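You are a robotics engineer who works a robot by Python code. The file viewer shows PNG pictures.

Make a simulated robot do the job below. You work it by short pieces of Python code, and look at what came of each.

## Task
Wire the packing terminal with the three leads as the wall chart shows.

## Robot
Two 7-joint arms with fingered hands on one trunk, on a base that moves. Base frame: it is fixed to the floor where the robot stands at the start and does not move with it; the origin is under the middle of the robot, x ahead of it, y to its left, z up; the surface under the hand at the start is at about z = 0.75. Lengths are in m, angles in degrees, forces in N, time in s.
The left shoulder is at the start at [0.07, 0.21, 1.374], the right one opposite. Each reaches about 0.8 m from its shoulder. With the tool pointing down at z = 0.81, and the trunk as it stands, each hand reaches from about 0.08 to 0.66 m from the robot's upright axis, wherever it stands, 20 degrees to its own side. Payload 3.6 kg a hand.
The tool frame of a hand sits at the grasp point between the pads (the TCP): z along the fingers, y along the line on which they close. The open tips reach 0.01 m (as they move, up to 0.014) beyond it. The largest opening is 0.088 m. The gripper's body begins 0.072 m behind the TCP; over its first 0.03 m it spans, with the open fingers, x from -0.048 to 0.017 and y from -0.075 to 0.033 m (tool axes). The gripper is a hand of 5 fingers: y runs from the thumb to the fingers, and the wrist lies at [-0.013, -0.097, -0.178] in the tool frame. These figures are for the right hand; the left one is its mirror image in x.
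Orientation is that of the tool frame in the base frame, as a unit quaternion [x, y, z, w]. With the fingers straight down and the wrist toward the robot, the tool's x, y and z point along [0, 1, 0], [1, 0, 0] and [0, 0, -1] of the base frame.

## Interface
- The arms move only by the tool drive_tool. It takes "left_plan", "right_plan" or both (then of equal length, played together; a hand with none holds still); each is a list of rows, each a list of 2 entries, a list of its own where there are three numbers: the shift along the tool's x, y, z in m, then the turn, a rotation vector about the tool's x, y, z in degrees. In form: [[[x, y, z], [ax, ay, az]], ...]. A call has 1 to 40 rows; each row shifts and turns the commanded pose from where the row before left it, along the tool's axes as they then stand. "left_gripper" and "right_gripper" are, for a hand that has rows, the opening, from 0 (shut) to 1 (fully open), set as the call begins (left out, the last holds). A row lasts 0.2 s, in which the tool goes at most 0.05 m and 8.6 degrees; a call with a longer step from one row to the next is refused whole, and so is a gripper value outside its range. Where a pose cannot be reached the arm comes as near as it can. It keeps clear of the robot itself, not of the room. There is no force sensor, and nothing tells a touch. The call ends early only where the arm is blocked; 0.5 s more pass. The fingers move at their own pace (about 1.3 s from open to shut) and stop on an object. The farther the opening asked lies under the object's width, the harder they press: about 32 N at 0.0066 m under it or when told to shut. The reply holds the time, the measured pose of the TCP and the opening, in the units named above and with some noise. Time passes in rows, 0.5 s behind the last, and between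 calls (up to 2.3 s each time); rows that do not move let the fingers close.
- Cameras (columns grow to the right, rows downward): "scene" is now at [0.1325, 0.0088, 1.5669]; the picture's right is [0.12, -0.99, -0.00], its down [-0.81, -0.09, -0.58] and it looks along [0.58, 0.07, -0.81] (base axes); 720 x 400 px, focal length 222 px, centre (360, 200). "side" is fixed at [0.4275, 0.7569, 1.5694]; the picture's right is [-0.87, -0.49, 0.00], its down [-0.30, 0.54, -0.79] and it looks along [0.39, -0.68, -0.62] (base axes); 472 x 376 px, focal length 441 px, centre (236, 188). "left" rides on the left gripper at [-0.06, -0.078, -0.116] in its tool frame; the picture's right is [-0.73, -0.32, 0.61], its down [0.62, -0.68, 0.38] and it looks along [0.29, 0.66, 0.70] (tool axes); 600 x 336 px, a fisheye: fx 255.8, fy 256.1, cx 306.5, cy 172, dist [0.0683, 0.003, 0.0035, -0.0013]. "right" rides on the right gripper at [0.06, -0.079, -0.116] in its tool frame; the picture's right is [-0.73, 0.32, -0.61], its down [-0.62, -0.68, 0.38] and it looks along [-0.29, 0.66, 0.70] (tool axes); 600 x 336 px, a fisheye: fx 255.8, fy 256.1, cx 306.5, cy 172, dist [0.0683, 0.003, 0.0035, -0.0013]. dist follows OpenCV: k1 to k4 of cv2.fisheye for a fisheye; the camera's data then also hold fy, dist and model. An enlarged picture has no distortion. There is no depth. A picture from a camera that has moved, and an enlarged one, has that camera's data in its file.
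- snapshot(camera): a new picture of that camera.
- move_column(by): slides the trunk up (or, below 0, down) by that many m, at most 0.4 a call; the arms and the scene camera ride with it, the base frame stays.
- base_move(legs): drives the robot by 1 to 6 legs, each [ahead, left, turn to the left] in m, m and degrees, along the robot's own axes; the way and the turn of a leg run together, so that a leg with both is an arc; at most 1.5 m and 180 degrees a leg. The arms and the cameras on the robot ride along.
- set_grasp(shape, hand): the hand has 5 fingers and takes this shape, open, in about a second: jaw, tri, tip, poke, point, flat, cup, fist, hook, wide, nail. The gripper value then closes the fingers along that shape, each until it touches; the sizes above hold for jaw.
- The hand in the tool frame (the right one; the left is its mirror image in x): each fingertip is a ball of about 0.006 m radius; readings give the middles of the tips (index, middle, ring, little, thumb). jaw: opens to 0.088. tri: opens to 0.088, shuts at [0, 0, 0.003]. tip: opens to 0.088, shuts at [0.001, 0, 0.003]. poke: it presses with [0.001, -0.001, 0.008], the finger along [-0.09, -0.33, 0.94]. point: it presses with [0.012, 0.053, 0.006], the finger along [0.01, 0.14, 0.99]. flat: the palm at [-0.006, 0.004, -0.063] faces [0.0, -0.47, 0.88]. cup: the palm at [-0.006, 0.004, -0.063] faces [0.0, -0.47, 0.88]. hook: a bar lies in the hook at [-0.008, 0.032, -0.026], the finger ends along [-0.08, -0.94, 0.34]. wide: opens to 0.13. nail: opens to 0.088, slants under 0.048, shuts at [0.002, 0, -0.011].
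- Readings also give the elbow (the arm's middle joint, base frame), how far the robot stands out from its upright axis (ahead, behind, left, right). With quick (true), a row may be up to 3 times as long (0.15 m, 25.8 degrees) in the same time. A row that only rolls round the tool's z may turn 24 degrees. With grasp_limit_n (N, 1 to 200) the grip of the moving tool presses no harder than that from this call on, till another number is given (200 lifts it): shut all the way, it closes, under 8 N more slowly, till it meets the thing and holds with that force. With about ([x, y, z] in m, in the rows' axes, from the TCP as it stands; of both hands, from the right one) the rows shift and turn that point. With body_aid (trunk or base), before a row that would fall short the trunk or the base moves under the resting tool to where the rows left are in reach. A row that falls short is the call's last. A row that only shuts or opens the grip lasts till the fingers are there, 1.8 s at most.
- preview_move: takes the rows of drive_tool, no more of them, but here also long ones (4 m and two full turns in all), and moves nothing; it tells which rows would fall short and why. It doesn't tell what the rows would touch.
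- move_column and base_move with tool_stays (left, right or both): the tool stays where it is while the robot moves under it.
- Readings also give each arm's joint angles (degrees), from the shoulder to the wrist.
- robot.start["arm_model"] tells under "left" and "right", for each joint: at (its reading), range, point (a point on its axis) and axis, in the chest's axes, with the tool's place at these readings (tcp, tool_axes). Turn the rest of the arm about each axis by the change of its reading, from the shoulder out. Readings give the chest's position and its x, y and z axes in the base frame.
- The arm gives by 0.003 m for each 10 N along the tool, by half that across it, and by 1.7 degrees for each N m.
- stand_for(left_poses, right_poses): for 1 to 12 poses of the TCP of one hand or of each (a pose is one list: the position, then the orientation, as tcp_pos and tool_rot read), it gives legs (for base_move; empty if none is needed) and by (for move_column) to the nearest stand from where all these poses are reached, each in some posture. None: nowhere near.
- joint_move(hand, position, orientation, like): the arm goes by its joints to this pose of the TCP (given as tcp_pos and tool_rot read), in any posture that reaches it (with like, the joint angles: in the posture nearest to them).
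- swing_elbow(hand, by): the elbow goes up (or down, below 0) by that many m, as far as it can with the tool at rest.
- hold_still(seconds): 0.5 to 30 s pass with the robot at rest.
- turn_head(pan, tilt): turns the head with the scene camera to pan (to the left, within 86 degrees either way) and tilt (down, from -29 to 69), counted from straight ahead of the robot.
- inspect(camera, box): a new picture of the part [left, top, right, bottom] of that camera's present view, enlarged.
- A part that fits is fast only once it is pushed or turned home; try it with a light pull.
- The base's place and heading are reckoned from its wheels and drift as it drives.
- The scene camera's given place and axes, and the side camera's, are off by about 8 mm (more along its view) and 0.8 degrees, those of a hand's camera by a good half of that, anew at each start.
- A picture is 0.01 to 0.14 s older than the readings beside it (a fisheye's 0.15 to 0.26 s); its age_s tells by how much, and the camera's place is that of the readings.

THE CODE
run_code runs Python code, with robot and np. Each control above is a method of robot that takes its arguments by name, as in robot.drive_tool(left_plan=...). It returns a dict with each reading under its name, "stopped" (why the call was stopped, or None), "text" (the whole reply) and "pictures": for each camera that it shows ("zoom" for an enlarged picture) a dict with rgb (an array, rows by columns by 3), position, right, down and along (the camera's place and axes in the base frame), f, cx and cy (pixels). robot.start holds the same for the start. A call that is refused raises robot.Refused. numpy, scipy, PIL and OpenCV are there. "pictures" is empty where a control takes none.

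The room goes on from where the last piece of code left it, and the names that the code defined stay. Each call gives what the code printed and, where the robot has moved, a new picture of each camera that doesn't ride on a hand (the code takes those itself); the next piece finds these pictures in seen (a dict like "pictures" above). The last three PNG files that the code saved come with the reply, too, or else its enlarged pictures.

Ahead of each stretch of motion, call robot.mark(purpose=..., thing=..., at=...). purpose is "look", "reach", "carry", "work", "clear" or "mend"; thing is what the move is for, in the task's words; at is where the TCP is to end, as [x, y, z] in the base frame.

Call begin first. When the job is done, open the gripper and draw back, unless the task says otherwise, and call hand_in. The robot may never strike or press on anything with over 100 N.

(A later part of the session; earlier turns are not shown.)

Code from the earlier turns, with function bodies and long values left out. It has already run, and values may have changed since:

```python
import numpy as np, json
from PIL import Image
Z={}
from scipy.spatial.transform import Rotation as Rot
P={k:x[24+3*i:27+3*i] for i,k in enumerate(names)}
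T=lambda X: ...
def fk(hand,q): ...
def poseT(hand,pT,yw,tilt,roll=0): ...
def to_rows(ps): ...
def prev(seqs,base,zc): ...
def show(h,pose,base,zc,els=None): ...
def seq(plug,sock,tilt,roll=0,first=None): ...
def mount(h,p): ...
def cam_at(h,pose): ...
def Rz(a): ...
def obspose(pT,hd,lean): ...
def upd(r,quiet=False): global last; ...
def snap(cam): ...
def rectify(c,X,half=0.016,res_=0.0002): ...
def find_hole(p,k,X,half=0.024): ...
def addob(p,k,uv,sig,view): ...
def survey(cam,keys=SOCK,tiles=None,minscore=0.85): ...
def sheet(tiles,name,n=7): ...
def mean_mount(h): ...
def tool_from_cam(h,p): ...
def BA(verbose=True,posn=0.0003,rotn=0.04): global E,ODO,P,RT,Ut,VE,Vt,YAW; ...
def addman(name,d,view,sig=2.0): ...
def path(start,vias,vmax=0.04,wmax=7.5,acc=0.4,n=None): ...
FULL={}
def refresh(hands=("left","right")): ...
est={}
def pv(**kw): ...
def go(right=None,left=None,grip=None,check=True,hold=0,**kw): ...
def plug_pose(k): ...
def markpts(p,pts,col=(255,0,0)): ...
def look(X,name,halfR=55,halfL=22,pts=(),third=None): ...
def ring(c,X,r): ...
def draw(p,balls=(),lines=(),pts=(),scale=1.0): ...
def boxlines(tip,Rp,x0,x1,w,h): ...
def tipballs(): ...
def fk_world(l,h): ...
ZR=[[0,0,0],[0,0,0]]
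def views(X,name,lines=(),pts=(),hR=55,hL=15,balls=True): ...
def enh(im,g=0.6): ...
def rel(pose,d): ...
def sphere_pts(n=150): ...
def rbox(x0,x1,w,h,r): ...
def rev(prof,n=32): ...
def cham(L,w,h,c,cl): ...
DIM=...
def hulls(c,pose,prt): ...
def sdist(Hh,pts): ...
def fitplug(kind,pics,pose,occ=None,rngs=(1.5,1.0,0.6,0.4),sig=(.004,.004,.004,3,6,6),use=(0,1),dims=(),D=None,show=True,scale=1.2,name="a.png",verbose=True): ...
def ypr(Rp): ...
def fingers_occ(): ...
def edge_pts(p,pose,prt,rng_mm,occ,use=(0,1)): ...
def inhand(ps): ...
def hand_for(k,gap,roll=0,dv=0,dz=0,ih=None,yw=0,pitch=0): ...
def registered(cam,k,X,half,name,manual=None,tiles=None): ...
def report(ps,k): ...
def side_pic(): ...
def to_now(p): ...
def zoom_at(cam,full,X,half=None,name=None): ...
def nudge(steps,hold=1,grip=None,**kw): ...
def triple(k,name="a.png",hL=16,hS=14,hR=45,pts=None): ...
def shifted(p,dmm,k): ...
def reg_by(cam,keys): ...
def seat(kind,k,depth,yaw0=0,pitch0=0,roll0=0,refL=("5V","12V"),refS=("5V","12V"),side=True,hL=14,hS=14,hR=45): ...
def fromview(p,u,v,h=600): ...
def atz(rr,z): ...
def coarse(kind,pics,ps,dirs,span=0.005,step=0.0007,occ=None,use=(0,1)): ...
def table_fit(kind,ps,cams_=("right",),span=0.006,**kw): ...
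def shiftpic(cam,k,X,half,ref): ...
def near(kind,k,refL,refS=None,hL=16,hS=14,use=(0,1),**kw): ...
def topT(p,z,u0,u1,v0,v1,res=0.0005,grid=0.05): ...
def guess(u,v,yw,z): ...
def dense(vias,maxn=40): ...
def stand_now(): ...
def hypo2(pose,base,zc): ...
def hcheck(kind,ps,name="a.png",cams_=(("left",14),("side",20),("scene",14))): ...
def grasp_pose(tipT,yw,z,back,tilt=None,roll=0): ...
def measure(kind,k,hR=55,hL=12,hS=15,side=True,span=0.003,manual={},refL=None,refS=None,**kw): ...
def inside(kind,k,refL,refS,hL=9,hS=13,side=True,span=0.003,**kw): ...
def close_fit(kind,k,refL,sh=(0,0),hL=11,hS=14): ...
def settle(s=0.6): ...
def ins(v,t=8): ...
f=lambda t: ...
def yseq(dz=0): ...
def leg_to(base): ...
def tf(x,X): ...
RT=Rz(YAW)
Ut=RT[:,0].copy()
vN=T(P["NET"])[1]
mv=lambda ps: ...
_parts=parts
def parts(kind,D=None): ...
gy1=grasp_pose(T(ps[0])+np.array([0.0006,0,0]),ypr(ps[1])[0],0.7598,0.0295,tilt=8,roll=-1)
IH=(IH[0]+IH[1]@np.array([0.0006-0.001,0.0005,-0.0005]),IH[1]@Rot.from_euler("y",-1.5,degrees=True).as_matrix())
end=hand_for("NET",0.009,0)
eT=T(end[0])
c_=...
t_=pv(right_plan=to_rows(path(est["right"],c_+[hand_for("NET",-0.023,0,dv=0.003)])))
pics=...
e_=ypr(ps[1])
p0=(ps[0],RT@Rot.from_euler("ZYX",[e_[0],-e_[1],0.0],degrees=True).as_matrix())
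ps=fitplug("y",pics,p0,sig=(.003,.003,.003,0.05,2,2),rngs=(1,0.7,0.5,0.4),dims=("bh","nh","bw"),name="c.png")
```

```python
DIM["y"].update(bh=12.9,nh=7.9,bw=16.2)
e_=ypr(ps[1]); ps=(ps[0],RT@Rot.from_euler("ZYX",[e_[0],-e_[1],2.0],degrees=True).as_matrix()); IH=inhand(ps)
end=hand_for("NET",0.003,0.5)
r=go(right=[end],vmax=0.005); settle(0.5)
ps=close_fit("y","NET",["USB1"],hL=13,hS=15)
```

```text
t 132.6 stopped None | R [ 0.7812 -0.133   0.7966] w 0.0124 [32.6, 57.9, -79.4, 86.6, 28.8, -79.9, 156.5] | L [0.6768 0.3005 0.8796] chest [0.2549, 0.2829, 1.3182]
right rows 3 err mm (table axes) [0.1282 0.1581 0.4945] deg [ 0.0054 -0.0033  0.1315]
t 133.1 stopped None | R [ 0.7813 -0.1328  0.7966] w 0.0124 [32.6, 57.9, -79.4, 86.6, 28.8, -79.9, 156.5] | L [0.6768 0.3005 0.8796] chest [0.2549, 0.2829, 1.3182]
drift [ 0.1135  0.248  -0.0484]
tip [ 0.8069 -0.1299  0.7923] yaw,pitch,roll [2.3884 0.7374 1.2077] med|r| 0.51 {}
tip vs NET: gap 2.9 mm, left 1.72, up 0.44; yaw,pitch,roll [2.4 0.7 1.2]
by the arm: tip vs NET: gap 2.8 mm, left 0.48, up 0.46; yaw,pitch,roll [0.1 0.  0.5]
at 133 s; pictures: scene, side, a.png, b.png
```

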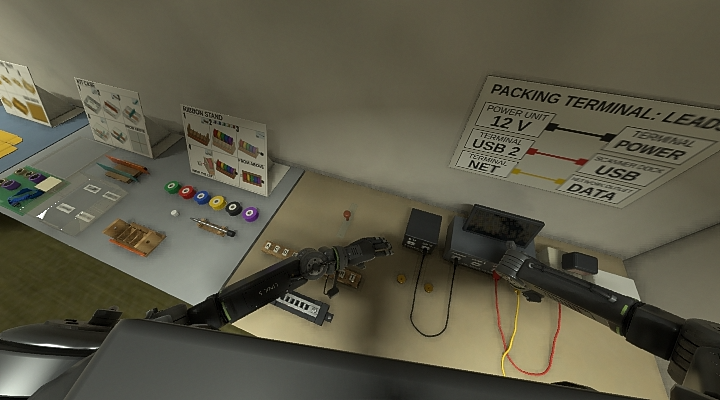

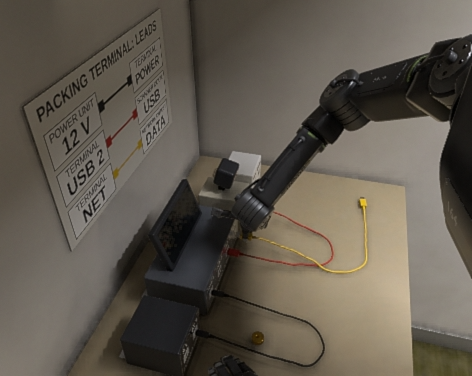

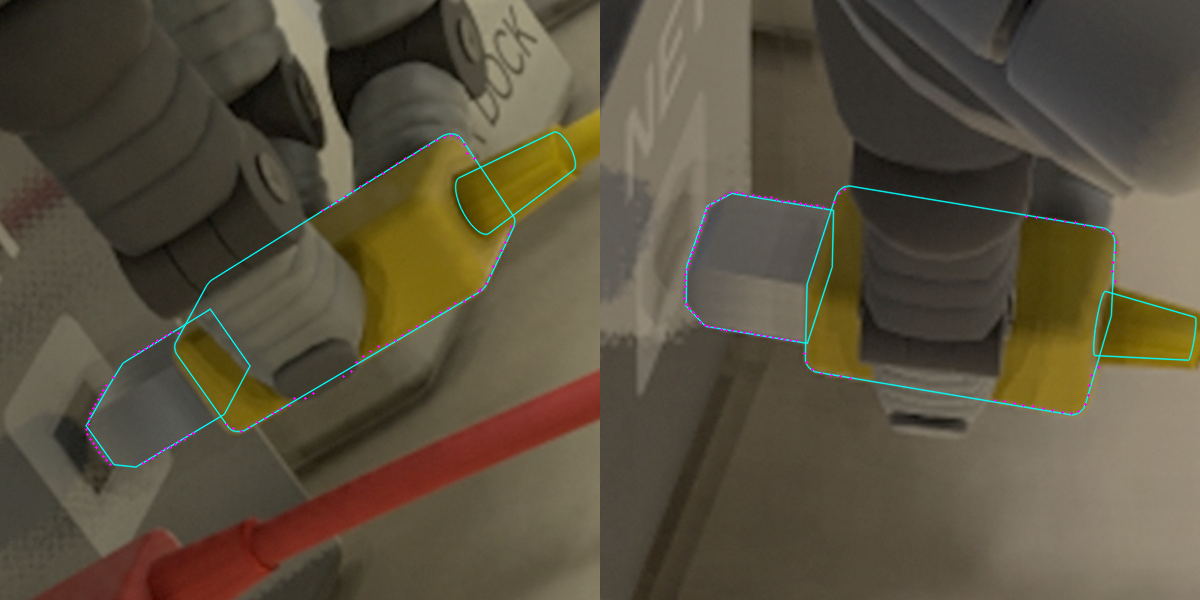

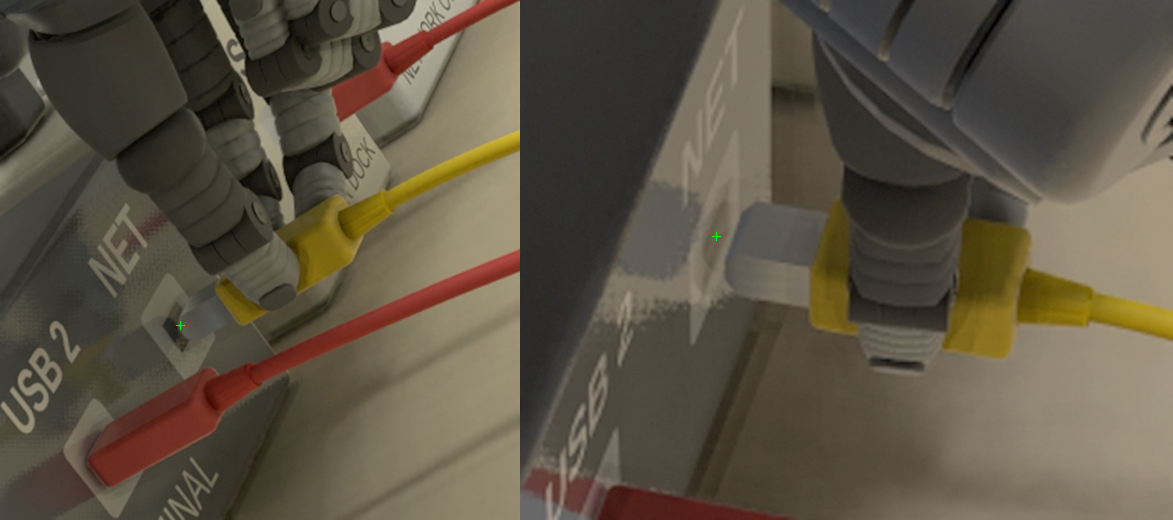

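```python
IH=inhand(ps)
robot.mark(purpose="work",thing="yellow lead's first plug into the terminal's NET socket",at=hand_for("NET",-0.013,0)[0].tolist())
r=nudge([(0.6,-0.6,-0.4,0,0,-2.0),(2,0,0),(2.5,0,0),(2.5,0.2,0)],hold=3)
ps=inside("y","NET",["USB1"],(0,0),hL=13,hS=15,span=0.003)
```

```text
t 134.6 stopped None | R [ 0.7856 -0.1356  0.7961] w 0.0109 [33.1, 56.8, -78.5, 84.4, 30.1, -80.3, 156.0] | L [0.6767 0.3007 0.8796] chest [0.2544, 0.283, 1.3182]
asked [ 7.6 -0.4 -0.4] moved [ 7.2056 -1.9186 -1.7536] [[0.0066, 0.0098, 0.0031], [-0.0068, 0.0113, 0.0027]] [-0.0007, -0.0138, 0.0031]
tip [ 0.8126 -0.131   0.7921] yaw,pitch,roll [2.5833 0.8093 1.2469] med|r| 0.26 {}
tip vs NET: gap -2.8 mm, left 0.61, up 0.21; yaw,pitch,roll [2.6 0.8 1.2]
at 135 s; pictures: scene, side, a.png
```

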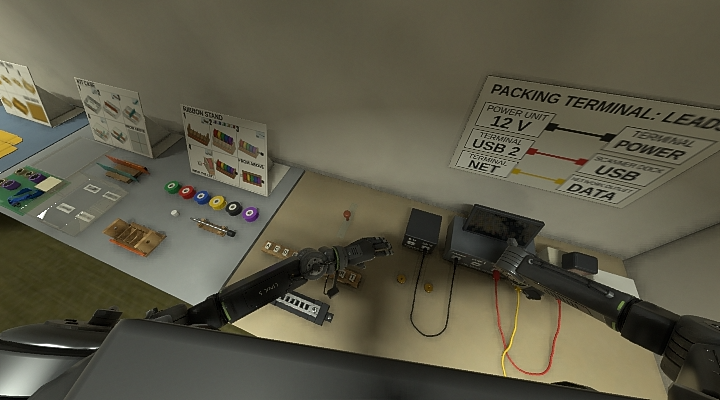

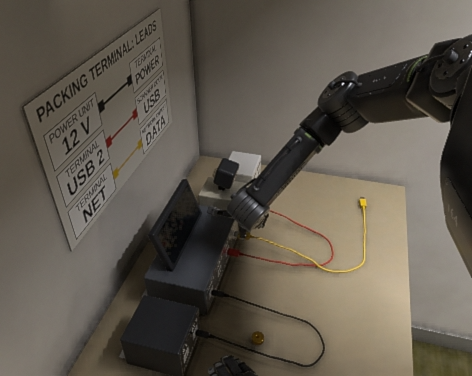

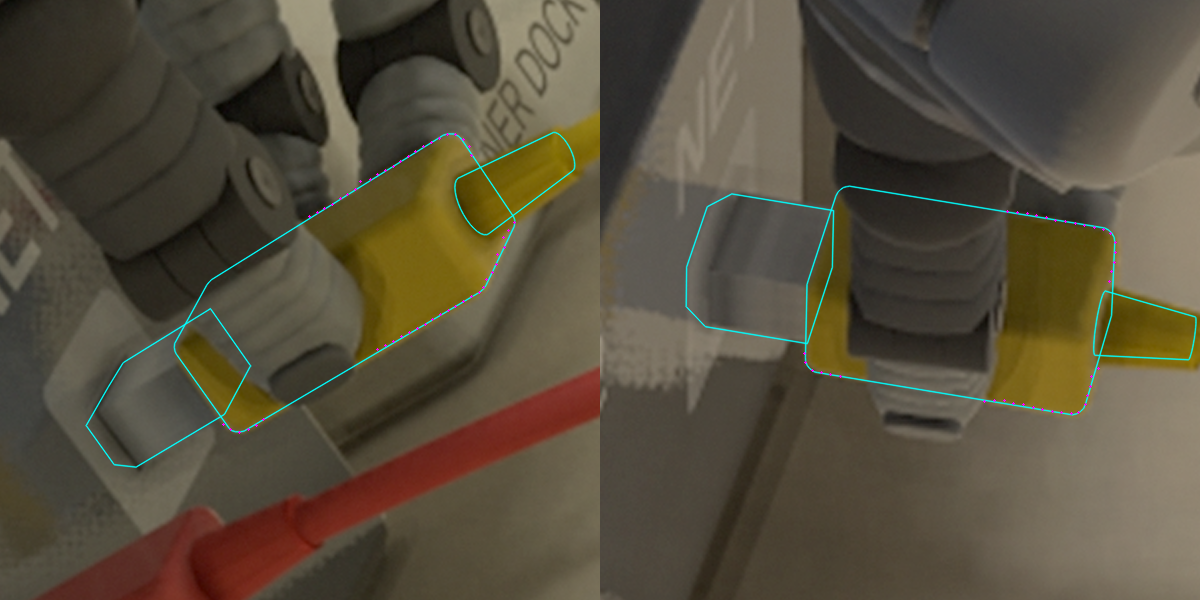

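```python
IH=inhand(ps)
r=nudge([(1.5,1.4,0),(2.5,0.9,0),(2.7,0.5,0),(2.8,0.2,0)],hold=3,grip=0.0,grasp_limit_n=20)
ps=inside("y","NET",["USB1"],(0,0),hL=13,hS=15,span=0.004)
```

```text
t 136.1 stopped None | R [ 0.7936 -0.134   0.7956] w 0.0093 [33.7, 55.5, -78.1, 82.3, 30.4, -80.6, 154.9] | L [0.6762 0.3018 0.8805] chest [0.2529, 0.2833, 1.3186]
asked [9.5 3.  0. ] moved [5.449  2.4563 0.9357] [[0.0089, 0.0105, 0.0037], [-0.0068, 0.0113, 0.0027]] [-0.0011, -0.0131, 0.0028]
tip [ 0.8182 -0.1301  0.7929] yaw,pitch,roll [2.3416 2.2755 1.5326] med|r| 0.4 {}
tip vs NET: gap -8.5 mm, left 1.59, up 1.07; yaw,pitch,roll [2.3 2.3 1.5]
at 136 s; pictures: scene, side, a.png
```

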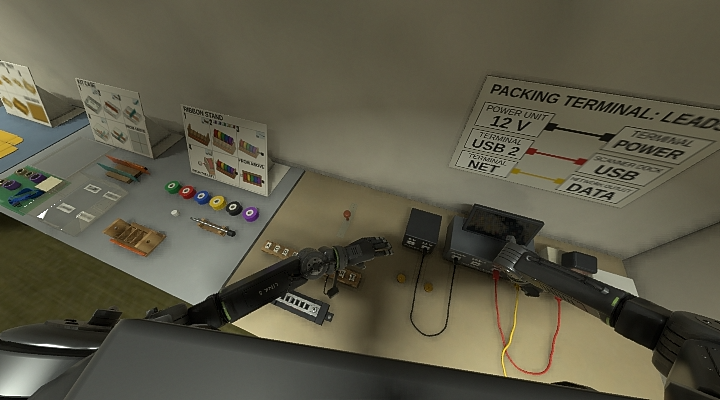

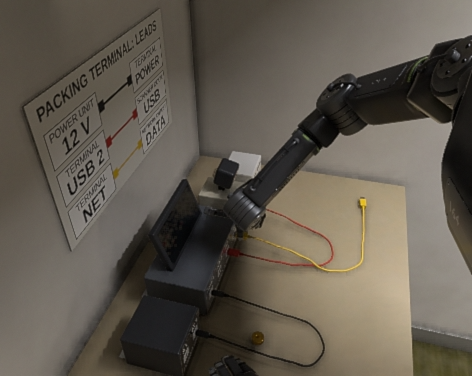

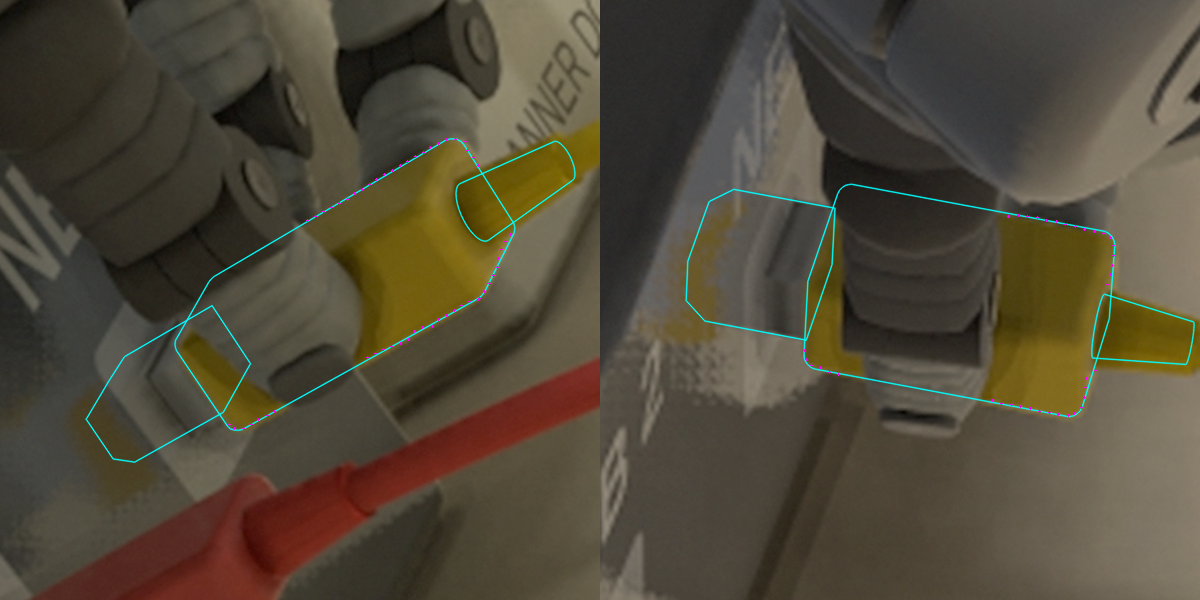

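```python
IH=inhand(ps)
r=nudge([(2.5,0.7,0.4),(2.7,0.4,0.2),(2.6,0.6,0)],hold=2)
ps=inside("y","NET",["USB1"],(0,0),hL=13,hS=15,span=0.004,name="b.png")
d=T(ps[0]-P["NET"])*1000
if d[0]>12.5:
    IH=inhand(ps)
    robot.mark(purpose="work",thing="light pull on the yellow plug in NET",at=(est["right"][0]-0.002*Ut).tolist())
    r=nudge([(-3.3,-1.4,0),(-3.2,-1.3,0),(-2.5,-0.6,0)],hold=2)
    ps=inside("y","NET",["USB1"],(0,0),hL=13,hS=15,span=0.003)
```

```text
t 137.2 stopped None | R [ 0.7981 -0.1337  0.7967] w 0.0094 [34.3, 54.7, -77.8, 81.0, 30.7, -80.7, 153.8] | L [0.6758 0.3016 0.8808] chest [0.2525, 0.282, 1.3184]
asked [7.8 1.7 0.6] moved [7.653  0.644  0.9619] [[0.0071, 0.0119, 0.003], [-0.0084, 0.0118, 0.0028]] [-0.0013, -0.012, 0.0021]
tip [ 0.8224 -0.1305  0.7927] yaw,pitch,roll [-0.185   0.3825  1.2386] med|r| 0.4 {}
tip vs NET: gap -12.6 mm, left 1.17, up 0.86; yaw,pitch,roll [-0.2  0.4  1.2]
t 138.3 stopped None | R [ 0.7967 -0.1318  0.7954] w 0.0091 [33.5, 55.7, -77.7, 82.5, 30.1, -80.3, 154.7] | L [0.679  0.3022 0.8795] chest [0.256, 0.2841, 1.3193]
asked [-9.  -3.3  0. ] moved [-3.7678 -1.3843 -1.2629] [[0.0071, 0.0119, 0.003], [-0.0094, 0.0104, 0.0031]] [-0.0006, -0.013, 0.0037]
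tip [ 0.8226 -0.1314  0.7924] yaw,pitch,roll [-0.8235  1.2192  1.3724] med|r| 0.31 {}
tip vs NET: gap -12.8 mm, left 0.28, up 0.49; yaw,pitch,roll [-0.8  1.2  1.4]
at 138 s; pictures: scene, side, b.png, a.png
```

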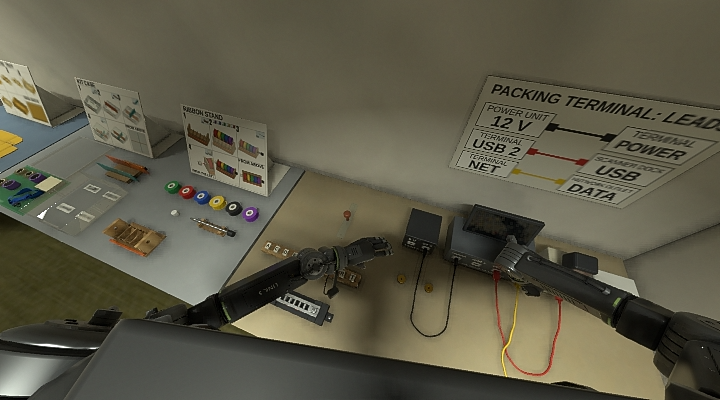

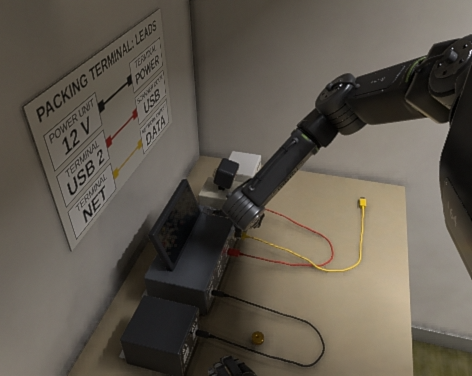

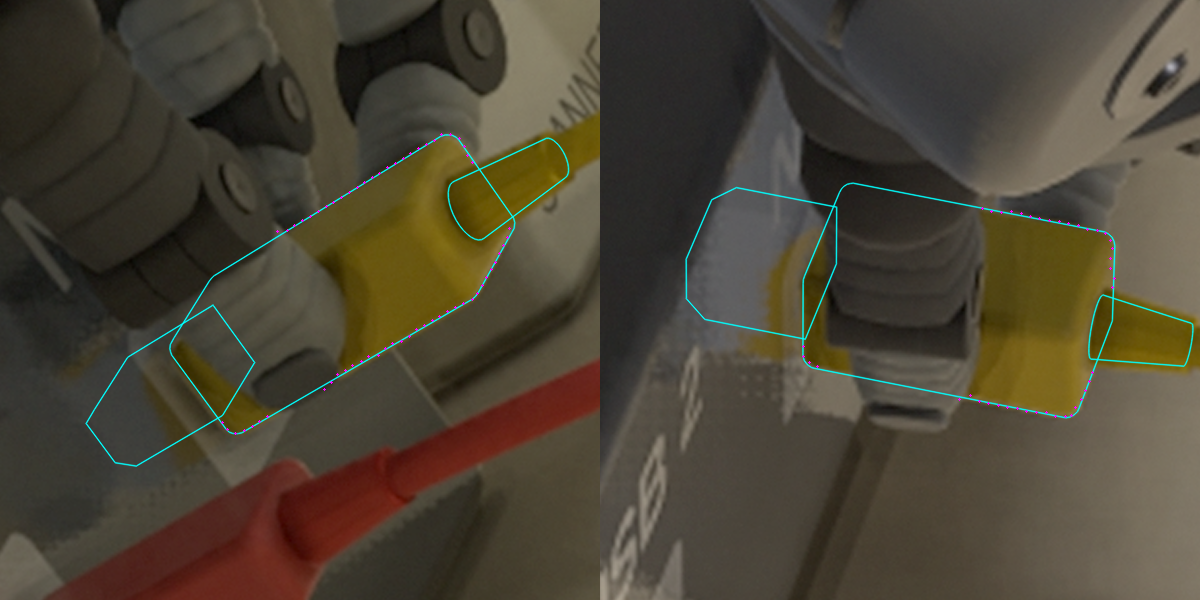

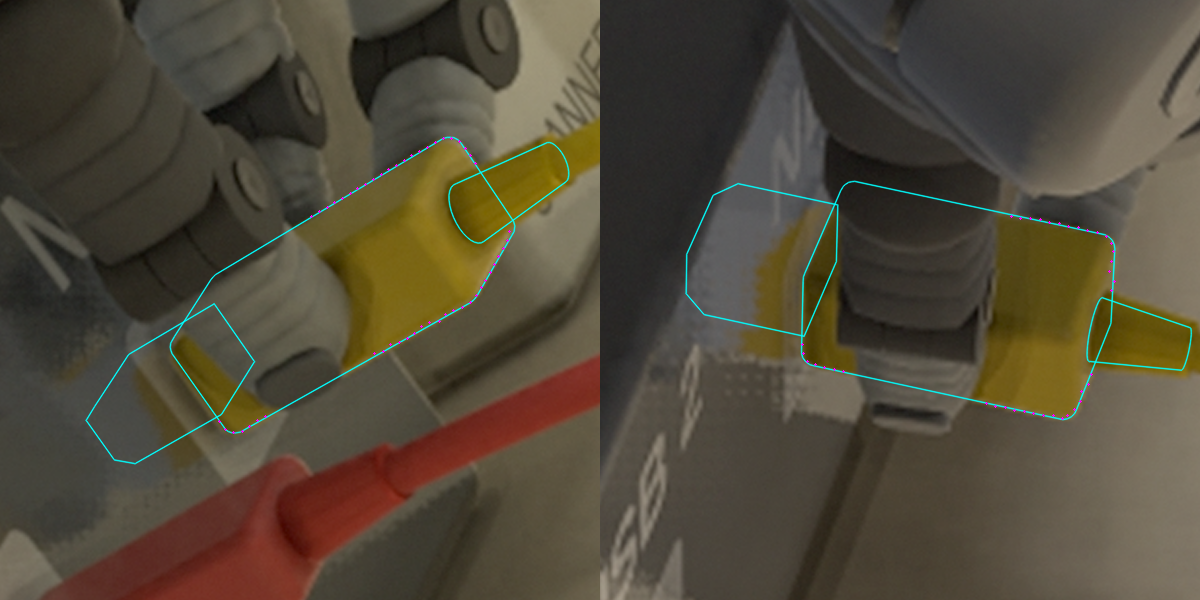

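```python
refresh()
FULL["side"]=to_now(snap("side"))
Image.fromarray(FULL["side"]["rgb"]).resize((1416,1128),Image.LANCZOS).save("a.png")
ps2=table_fit("y",guess(0.511,-0.404,-58,0.758),cams_=("side",),occ=[],span=0.008)
print(T(ps2[0]),ypr(ps2[1]) if callable(ypr) else None)
```

```text
tip [ 0.5101 -0.396   0.758 ] yaw,pitch,roll [-65.7556  -8.5329  -9.9614] med|r| 0.67 {}
[ 0.5101 -0.396   0.758 ] [-65.7556  -8.5329  -9.9614]
at 138 s; pictures: a.png
```

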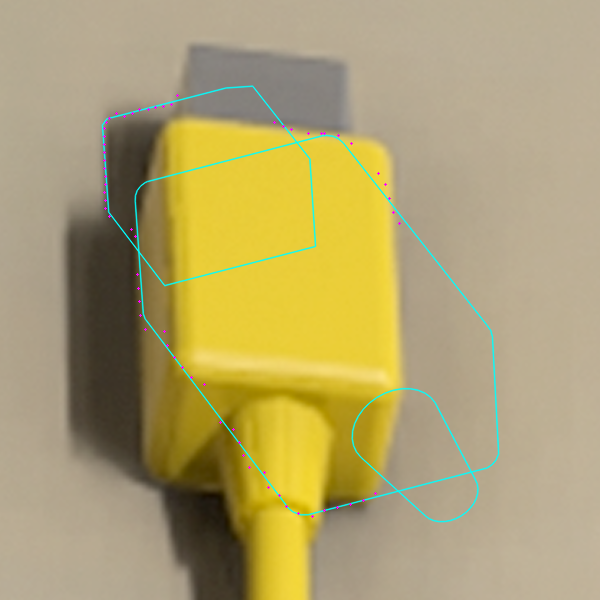

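```python
import inspect as _i
for yw in (-80,-95,-105):
    ps2=table_fit("y",guess(0.512,-0.402,yw,0.758),cams_=("side",),occ=[],span=0.008,name="f%d.png"%(-yw))
    print(yw,T(ps2[0]),ypr(ps2[1]))
```

```text
tip [ 0.5042 -0.4041  0.758 ] yaw,pitch,roll [-85.0286  -0.3848   1.4035] med|r| 0.32 {}
-80 [ 0.5042 -0.4041  0.758 ] [-85.0286  -0.3848   1.4035]
tip [ 0.5029 -0.4042  0.758 ] yaw,pitch,roll [-96.7359  -0.703   -8.316 ] med|r| 0.49 {}
-95 [ 0.5029 -0.4042  0.758 ] [-96.7359  -0.703   -8.316 ]
tip [ 0.5026 -0.3951  0.758 ] yaw,pitch,roll [-107.5321   -0.3267  -15.7123] med|r| 0.35 {}
-105 [ 0.5026 -0.3951  0.758 ] [-107.5321   -0.3267  -15.7123]
at 138 s; pictures: f80.png, f95.png, f105.png
```

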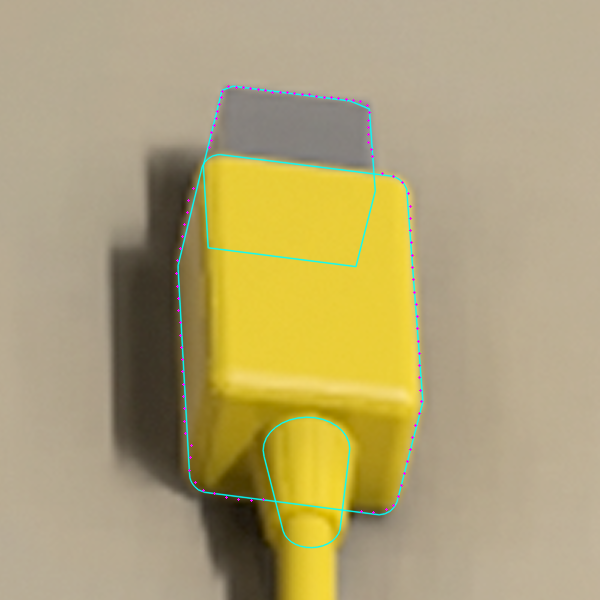

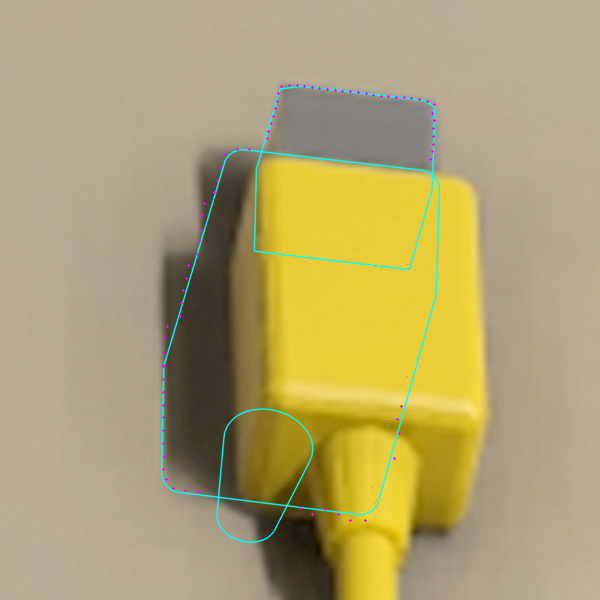

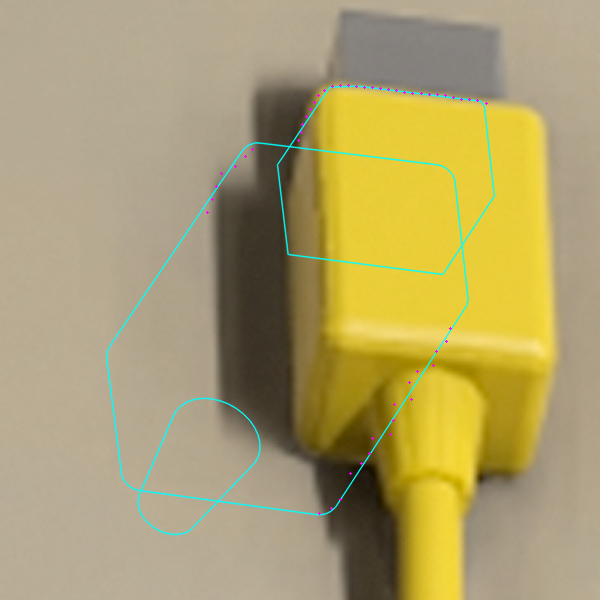

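```python
ps2=table_fit("y",guess(0.5042,-0.4041,-85,0.758),cams_=("side",),occ=[],span=0.002,name="f.png",sig=(.003,.003,.0003,2,1,4))
tip2=T(ps2[0]); yw2=ypr(ps2[1])[0]
Image.fromarray(FULL["side"]["rgb"]).resize((1416,1128),Image.LANCZOS).save("a.png")
Image.fromarray(FULL["left"]["rgb"]).resize((1200,672),Image.LANCZOS).save("b.png")
g2=grasp_pose(tip2,yw2,0.7598,0.030,tilt=8,roll=-1)
up=rel(est["right"],(-0.010,0,0.03))
via=poseT("right",(0.66,-0.30,0.84),-40,8)
print(pv(right_plan=dense([up,via,rel(g2,(0,0,0.02)),g2])))
r=robot.preview_move(right_plan=[ZR]); print(r["text"][:1500])
print(robot.start["arm_model"]["right"])
```

```text
tip [ 0.5041 -0.4042  0.7581] yaw,pitch,roll [-85.5419   0.2604   2.6206] med|r| 0.28 {}
every row is in reach
every row is in reach
right fingertips at the last pose, as now bent (base frame): [[0.814, 0.038, 0.794], [0.798, 0.035, 0.792], [0.775, 0.047, 0.847], [0.765, 0.046, 0.849], [0.803, 0.06, 0.793]]
{'at': [11.73, 49.28, -21.24, 115.32, 30.83, -70.58, 34.79], 'range': [[-66.0, 170.0], [-23.0, 147.0], [-147.0, 147.0], [2.0, 144.0], [-164.0, 164.0], [-81.0, 81.0], [-172.0, 172.0]], 'point': [[0.0666, -0.1419, 0.0004], [0.0666, -0.2098, 0.0004], [0.079, -0.2796, -0.0584], [0.136, -0.4355, -0.1976], [0.2278, -0.4024, -0.1964], [0.3898, -0.2959, -0.1562], [0.4231, -0.2959, -0.2]], 'axis': [[0.0, -1.0, 0.0003], [-0.9786, -0.0001, -0.2057], [0.1342, -0.7581, -0.6382], [0.2092, -0.6078, 0.766], [0.8181, 0.5379, 0.2033], [0.4542, -0.8213, 0.3452], [0.6046, -0.0005, -0.7965]], 'slides': [False, False, False, False, False, False, False], 'tcp': [0.4873, -0.2834, -0.3337], 'tool_axes': [[0.0004, 1.0, -0.0003], [1.0, -0.0004, 0.0035], [0.0035, -0.0003, -1.0]]}
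at 138 s; pictures: scene, side, f.png, a.png, b.png
```

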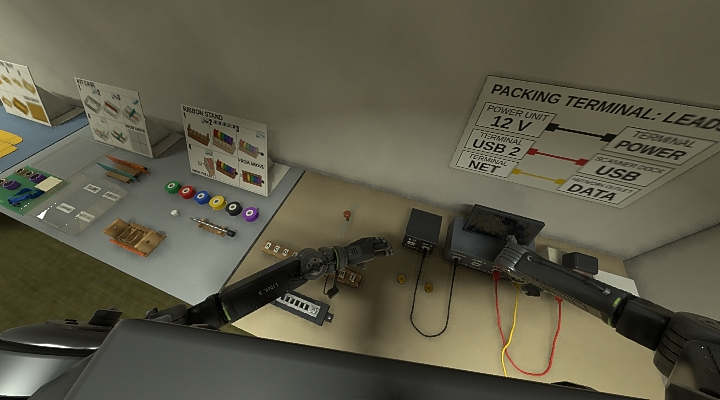

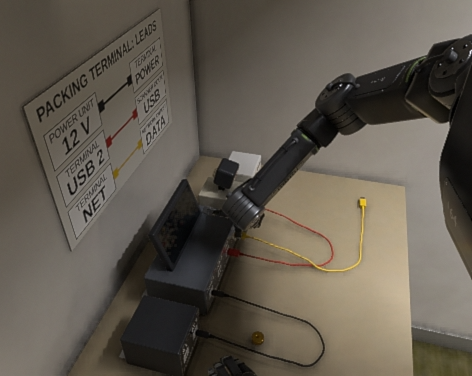

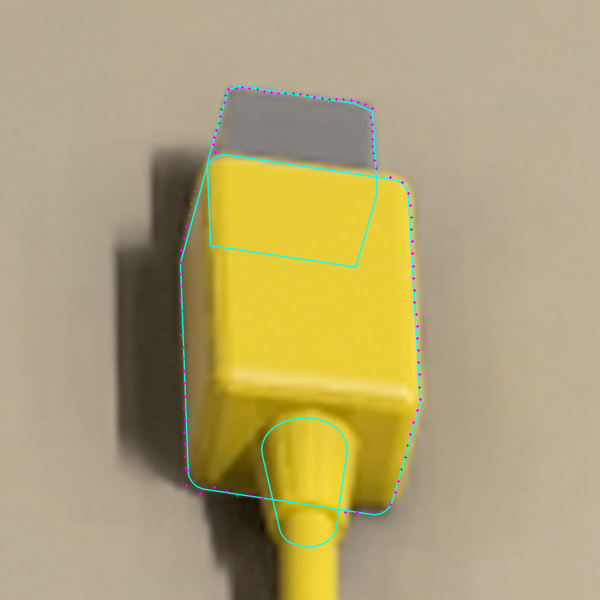

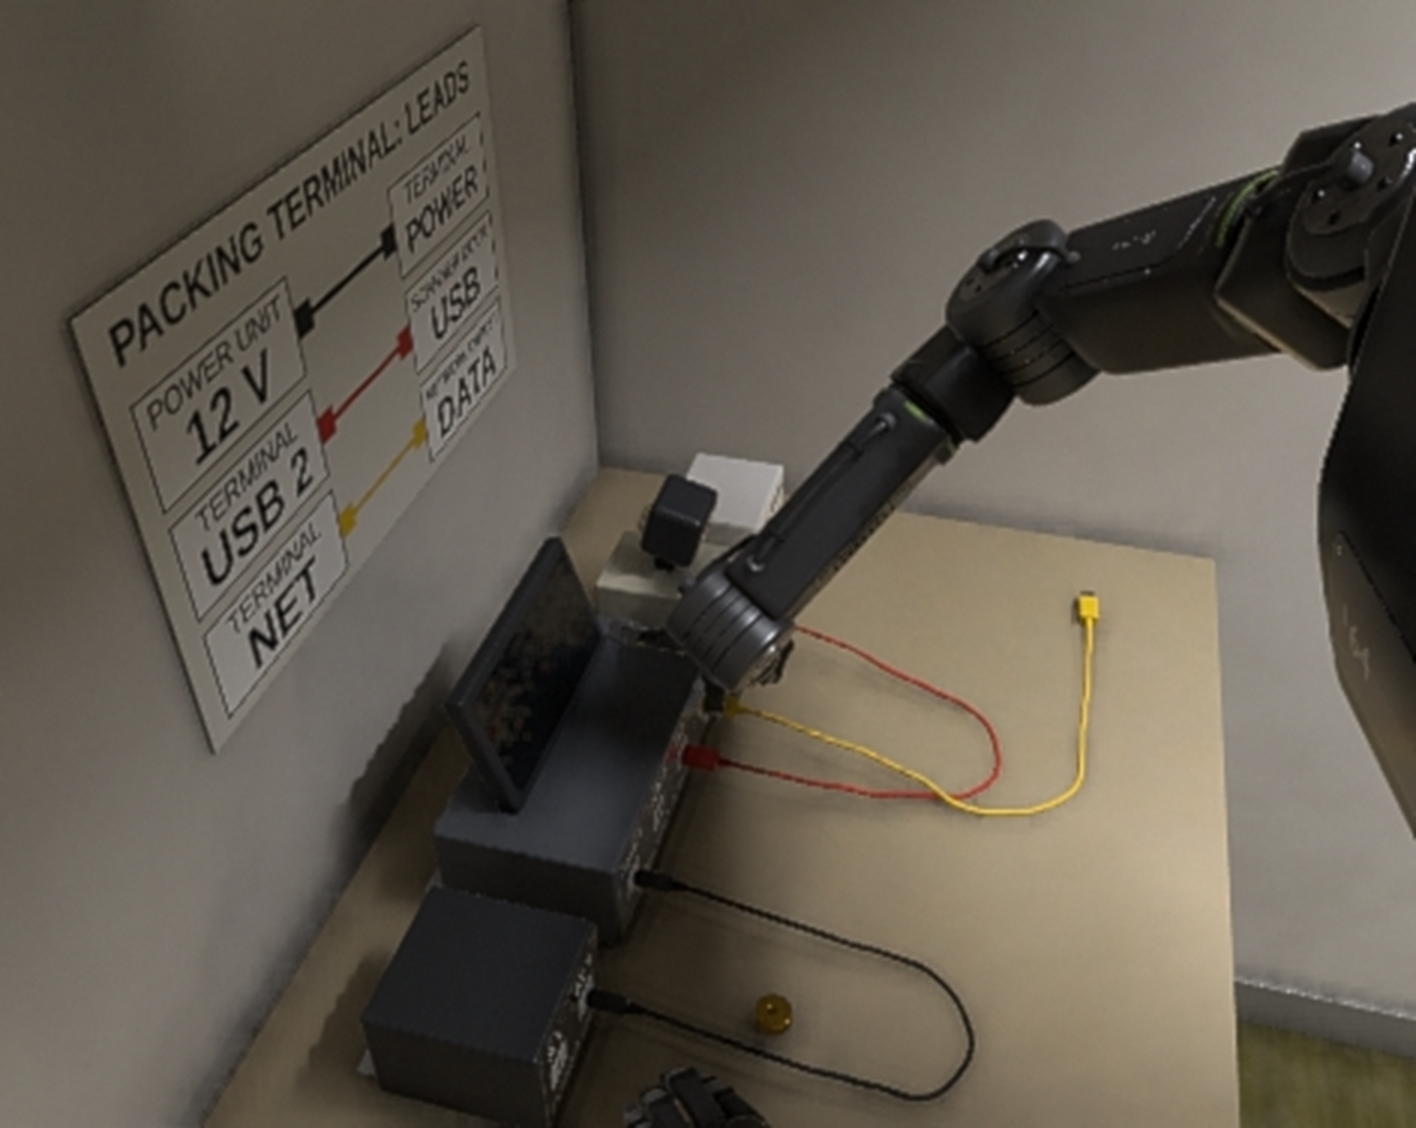

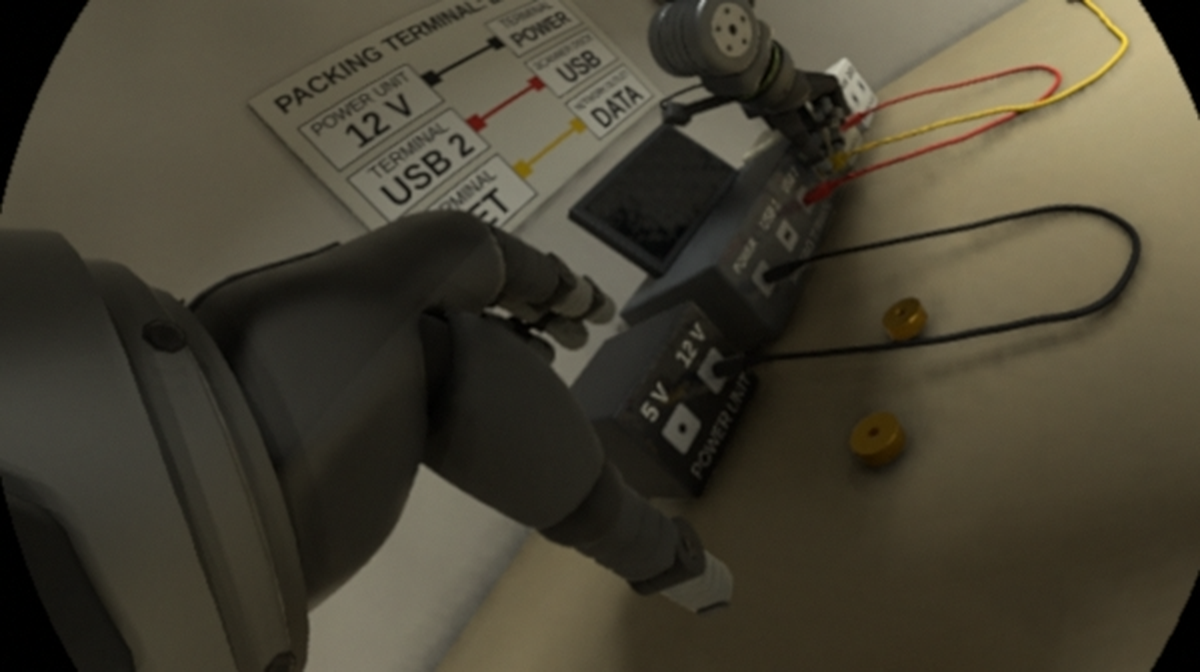

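```python
print(IH[0]*1000, T(P["DATA"]),T(P["PHONE"]),T(P["NET"]))
ih2=(g2[1].T@(ps2[0]-g2[0]),g2[1].T@(RT@Rz(yw2)))
print(ih2[0]*1000)
def chain(parts_):
    rows=[]; cur=est["right"]
    for vias,vm,wm in parts_:
        pl=path(cur,vias,vmax=vm,wmax=wm,acc=1.3); rows+=to_rows(pl); cur=vias[-1]
    return rows
via2=poseT("right",(0.65,-0.39,0.82),-35,8)
rows=chain([([up,via,rel(g2,(0,0,0.02)),g2],0.09,16),([rel(g2,(0,0,0.028)),via2,hand_for("DATA",0.009,0,ih=ih2)],0.09,16),([hand_for("DATA",-0.022,0,dv=0.004,ih=ih2)],0.02,5)])
print(len(rows)); print(pv(right_plan=rows))
```

```text
[21.841  -3.0109  7.6153] [ 0.8098 -0.4028  0.7917] [ 0.8098 -0.349   0.7918] [ 0.8098 -0.1317  0.7919]
[29.4653 -0.0304  5.9024]
15
every row is in reach
at 138 s; pictures: scene, side
```

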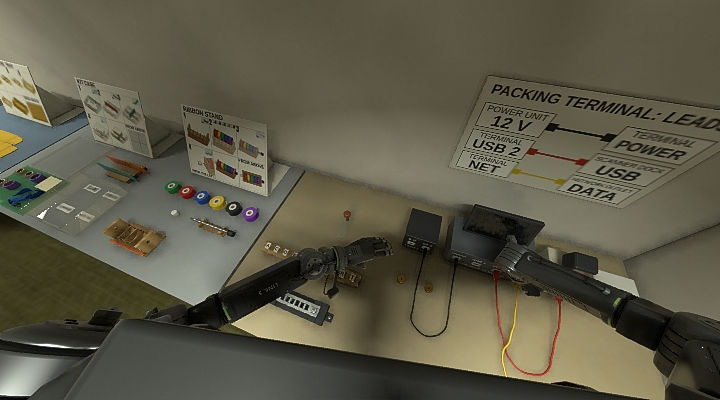

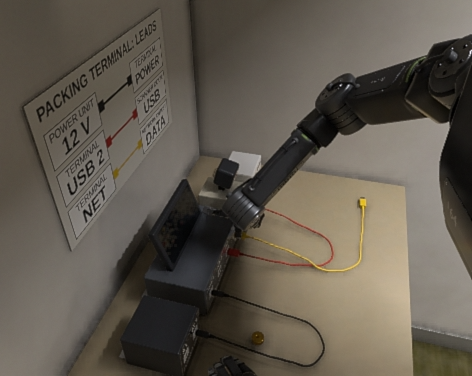

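```python
up=rel(est["right"],(-0.012,0,0.032))
robot.mark(purpose="clear",thing="yellow lead's plug in terminal NET",at=up[0].tolist())
upd(robot.drive_tool(right_plan=[ZR],right_gripper=0.35)); refresh()
up=rel(est["right"],(-0.012,0,0.032))
hov2=rel(g2,(0,0,0.02))
robot.mark(purpose="reach",thing="yellow lead's free plug",at=g2[0].tolist())
r=go(right=[up,via,rel(g2,(0.015,0.005,0.04)),hov2],hold=2)
print(r["stopped"] if r else None)
ps2=table_fit("y",ps2,span=0.004)
print(r["text"][:1200])
```

```text
t 139.8 stopped None | R [ 0.7947 -0.1334  0.7949] w 0.0292 [33.4, 55.7, -77.7, 82.6, 30.2, -80.3, 154.8] | L [0.6787 0.3018 0.8796] chest [0.2557, 0.2838, 1.3193]
NOT RUN: 16 right hand would fall short: row 12 (row 12: joint 6, 7 at its end (1 is at the shoulder); short by 0.01 m and 4.0 degrees; another posture of the arm reaches the last pose; with body_aid the robot looks for a place from which the rows are in reach)
None
numpy/_core/fromnumeric.py:3860: RuntimeWarning: Mean of empty slice.
  return _methods._mean(a, axis=axis, dtype=dtype,
numpy/_core/_methods.py:144: RuntimeWarning: invalid value encountered in scalar divide
  ret = ret.dtype.type(ret / rcount)
tip [ 0.5043 -0.4005  0.7581] yaw,pitch,roll [-85.5419   0.2604   2.6206] med|r| nan {}
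Traceback (most recent call last):
  File "code106", line 10, in <module>
    print(r["text"][:1200])
          ~^^^^^^^^
TypeError: 'NoneType' object is not subscriptable
at 140 s; pictures: scene, side, a.png
```

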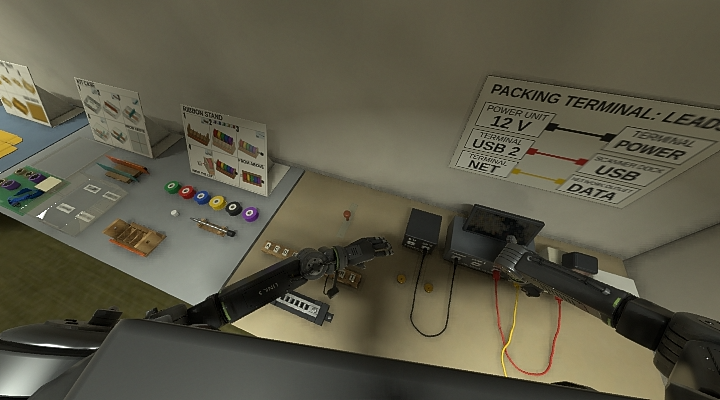

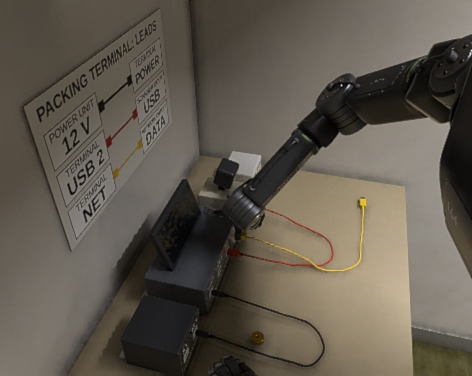

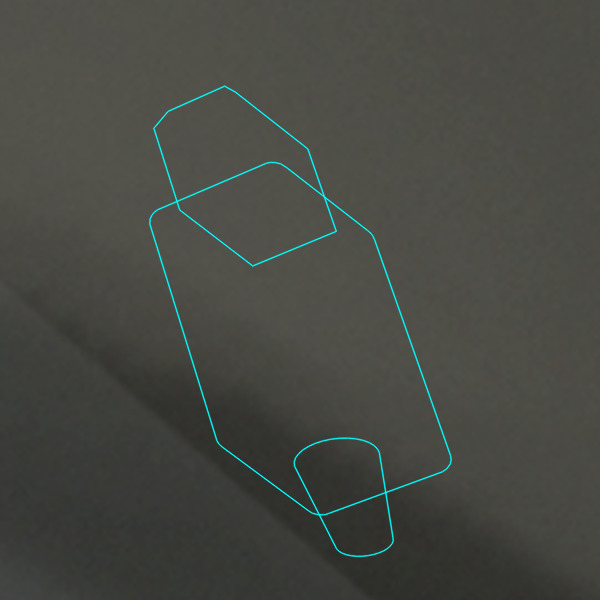

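```python
ps2=table_fit("y",guess(0.5042,-0.4041,-85,0.758),cams_=("side",),occ=[],span=0.002,show=False,sig=(.003,.003,.0003,2,1,4))
tip2=T(ps2[0]); yw2=ypr(ps2[1])[0]
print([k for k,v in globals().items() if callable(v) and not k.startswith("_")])
for tilt,roll in ((8,-1),(8,-4),(8,3),(12,-1),(4,-1)):
  for dyw in (0,4):
    g=grasp_pose(tip2,yw2+dyw,0.7598,0.030,tilt=tilt,roll=roll)
    for nm,vs in (("a",[up,via,rel(g,(0,0,0.02))]),("b",[up,poseT("right",(0.66,-0.30,0.825),-30,8),poseT("right",(0.54,-0.365,0.795),-68,tilt,roll),rel(g,(0,0,0.018))])):
        rows=to_rows(path(est["right"],vs))+to_rows(path(vs[-1],[g],vmax=0.009))
        print(tilt,roll,dyw,nm,len(rows),pv(right_plan=rows)[:130])
```

```text
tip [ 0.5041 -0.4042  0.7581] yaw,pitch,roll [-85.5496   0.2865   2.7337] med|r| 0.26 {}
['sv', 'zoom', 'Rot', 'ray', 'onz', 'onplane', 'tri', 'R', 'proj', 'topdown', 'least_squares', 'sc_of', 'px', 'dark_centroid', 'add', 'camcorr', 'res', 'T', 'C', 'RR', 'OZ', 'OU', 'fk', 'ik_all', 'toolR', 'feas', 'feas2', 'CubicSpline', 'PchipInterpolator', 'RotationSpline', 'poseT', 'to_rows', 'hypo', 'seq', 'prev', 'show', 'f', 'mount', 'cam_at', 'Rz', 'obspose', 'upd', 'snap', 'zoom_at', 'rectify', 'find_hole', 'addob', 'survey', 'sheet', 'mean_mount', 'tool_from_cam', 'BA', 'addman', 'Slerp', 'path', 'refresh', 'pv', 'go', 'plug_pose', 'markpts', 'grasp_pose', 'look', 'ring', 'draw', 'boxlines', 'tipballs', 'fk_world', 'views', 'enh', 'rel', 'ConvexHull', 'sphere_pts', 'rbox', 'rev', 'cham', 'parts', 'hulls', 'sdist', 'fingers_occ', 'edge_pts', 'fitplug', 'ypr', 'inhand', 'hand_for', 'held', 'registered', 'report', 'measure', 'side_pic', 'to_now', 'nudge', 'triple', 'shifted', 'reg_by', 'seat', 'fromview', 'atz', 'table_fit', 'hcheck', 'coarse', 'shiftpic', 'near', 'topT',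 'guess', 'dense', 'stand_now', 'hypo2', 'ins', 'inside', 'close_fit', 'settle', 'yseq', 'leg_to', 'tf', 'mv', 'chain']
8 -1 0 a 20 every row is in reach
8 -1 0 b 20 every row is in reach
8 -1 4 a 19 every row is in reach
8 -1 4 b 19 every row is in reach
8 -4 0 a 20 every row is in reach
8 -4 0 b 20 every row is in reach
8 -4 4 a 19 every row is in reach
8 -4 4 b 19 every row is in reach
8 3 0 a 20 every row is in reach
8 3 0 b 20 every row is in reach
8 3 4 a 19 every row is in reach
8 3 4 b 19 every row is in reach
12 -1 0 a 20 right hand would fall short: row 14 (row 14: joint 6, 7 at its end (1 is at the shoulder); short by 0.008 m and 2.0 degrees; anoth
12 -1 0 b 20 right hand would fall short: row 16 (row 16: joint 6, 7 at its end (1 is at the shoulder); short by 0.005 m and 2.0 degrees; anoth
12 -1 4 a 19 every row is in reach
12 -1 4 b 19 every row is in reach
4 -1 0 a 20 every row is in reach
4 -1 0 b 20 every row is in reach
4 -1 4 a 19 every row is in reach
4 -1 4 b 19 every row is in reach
at 140 s; pictures: scene, side, 1013_zoom.png
```

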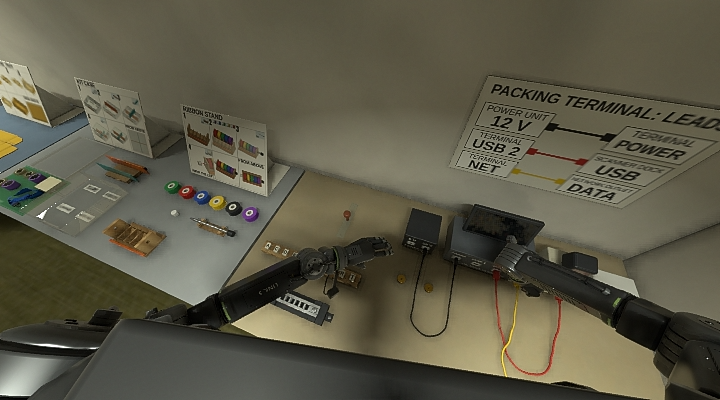

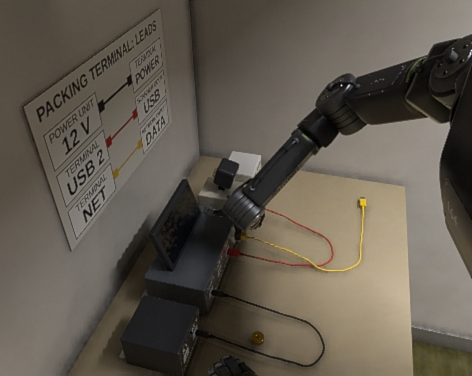

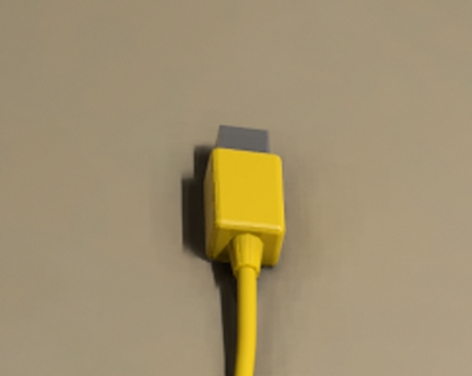

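```python
g2=grasp_pose(tip2,yw2,0.7598,0.030,tilt=7.5,roll=-1)
up=rel(est["right"],(-0.012,0,0.032))
robot.mark(purpose="reach",thing="yellow lead's free plug",at=g2[0].tolist())
r=go(right=[up,poseT("right",(0.66,-0.30,0.825),-30,8),poseT("right",(0.54,-0.365,0.795),-68,7.5,-1),rel(g2,(0,0,0.018))],hold=2)
if r:
    print(r["stopped"])
    ps2=table_fit("y",ps2,span=0.004,name="f.png")
    Image.fromarray(FULL["right"]["rgb"]).resize((1200,672),Image.LANCZOS).save("b.png")
```

```text
t 143.5 stopped None | R [ 0.5008 -0.3725  0.7799] w 0.03 [-31.5, 64.7, -15.4, 62.9, 69.6, -72.3, 172.7] | L [0.6784 0.3019 0.8812] chest [0.2543, 0.2829, 1.3172]
right rows 16 err mm (table axes) [-1.4991  0.6313  3.1281] deg [-0.1186 -0.0509 -0.3676]
None
tip [ 0.4994 -0.4087  0.7582] yaw,pitch,roll [-88.8028  -4.2362  12.1866] med|r| 0.46 {}
at 144 s; pictures: scene, side, f.png, b.png
```

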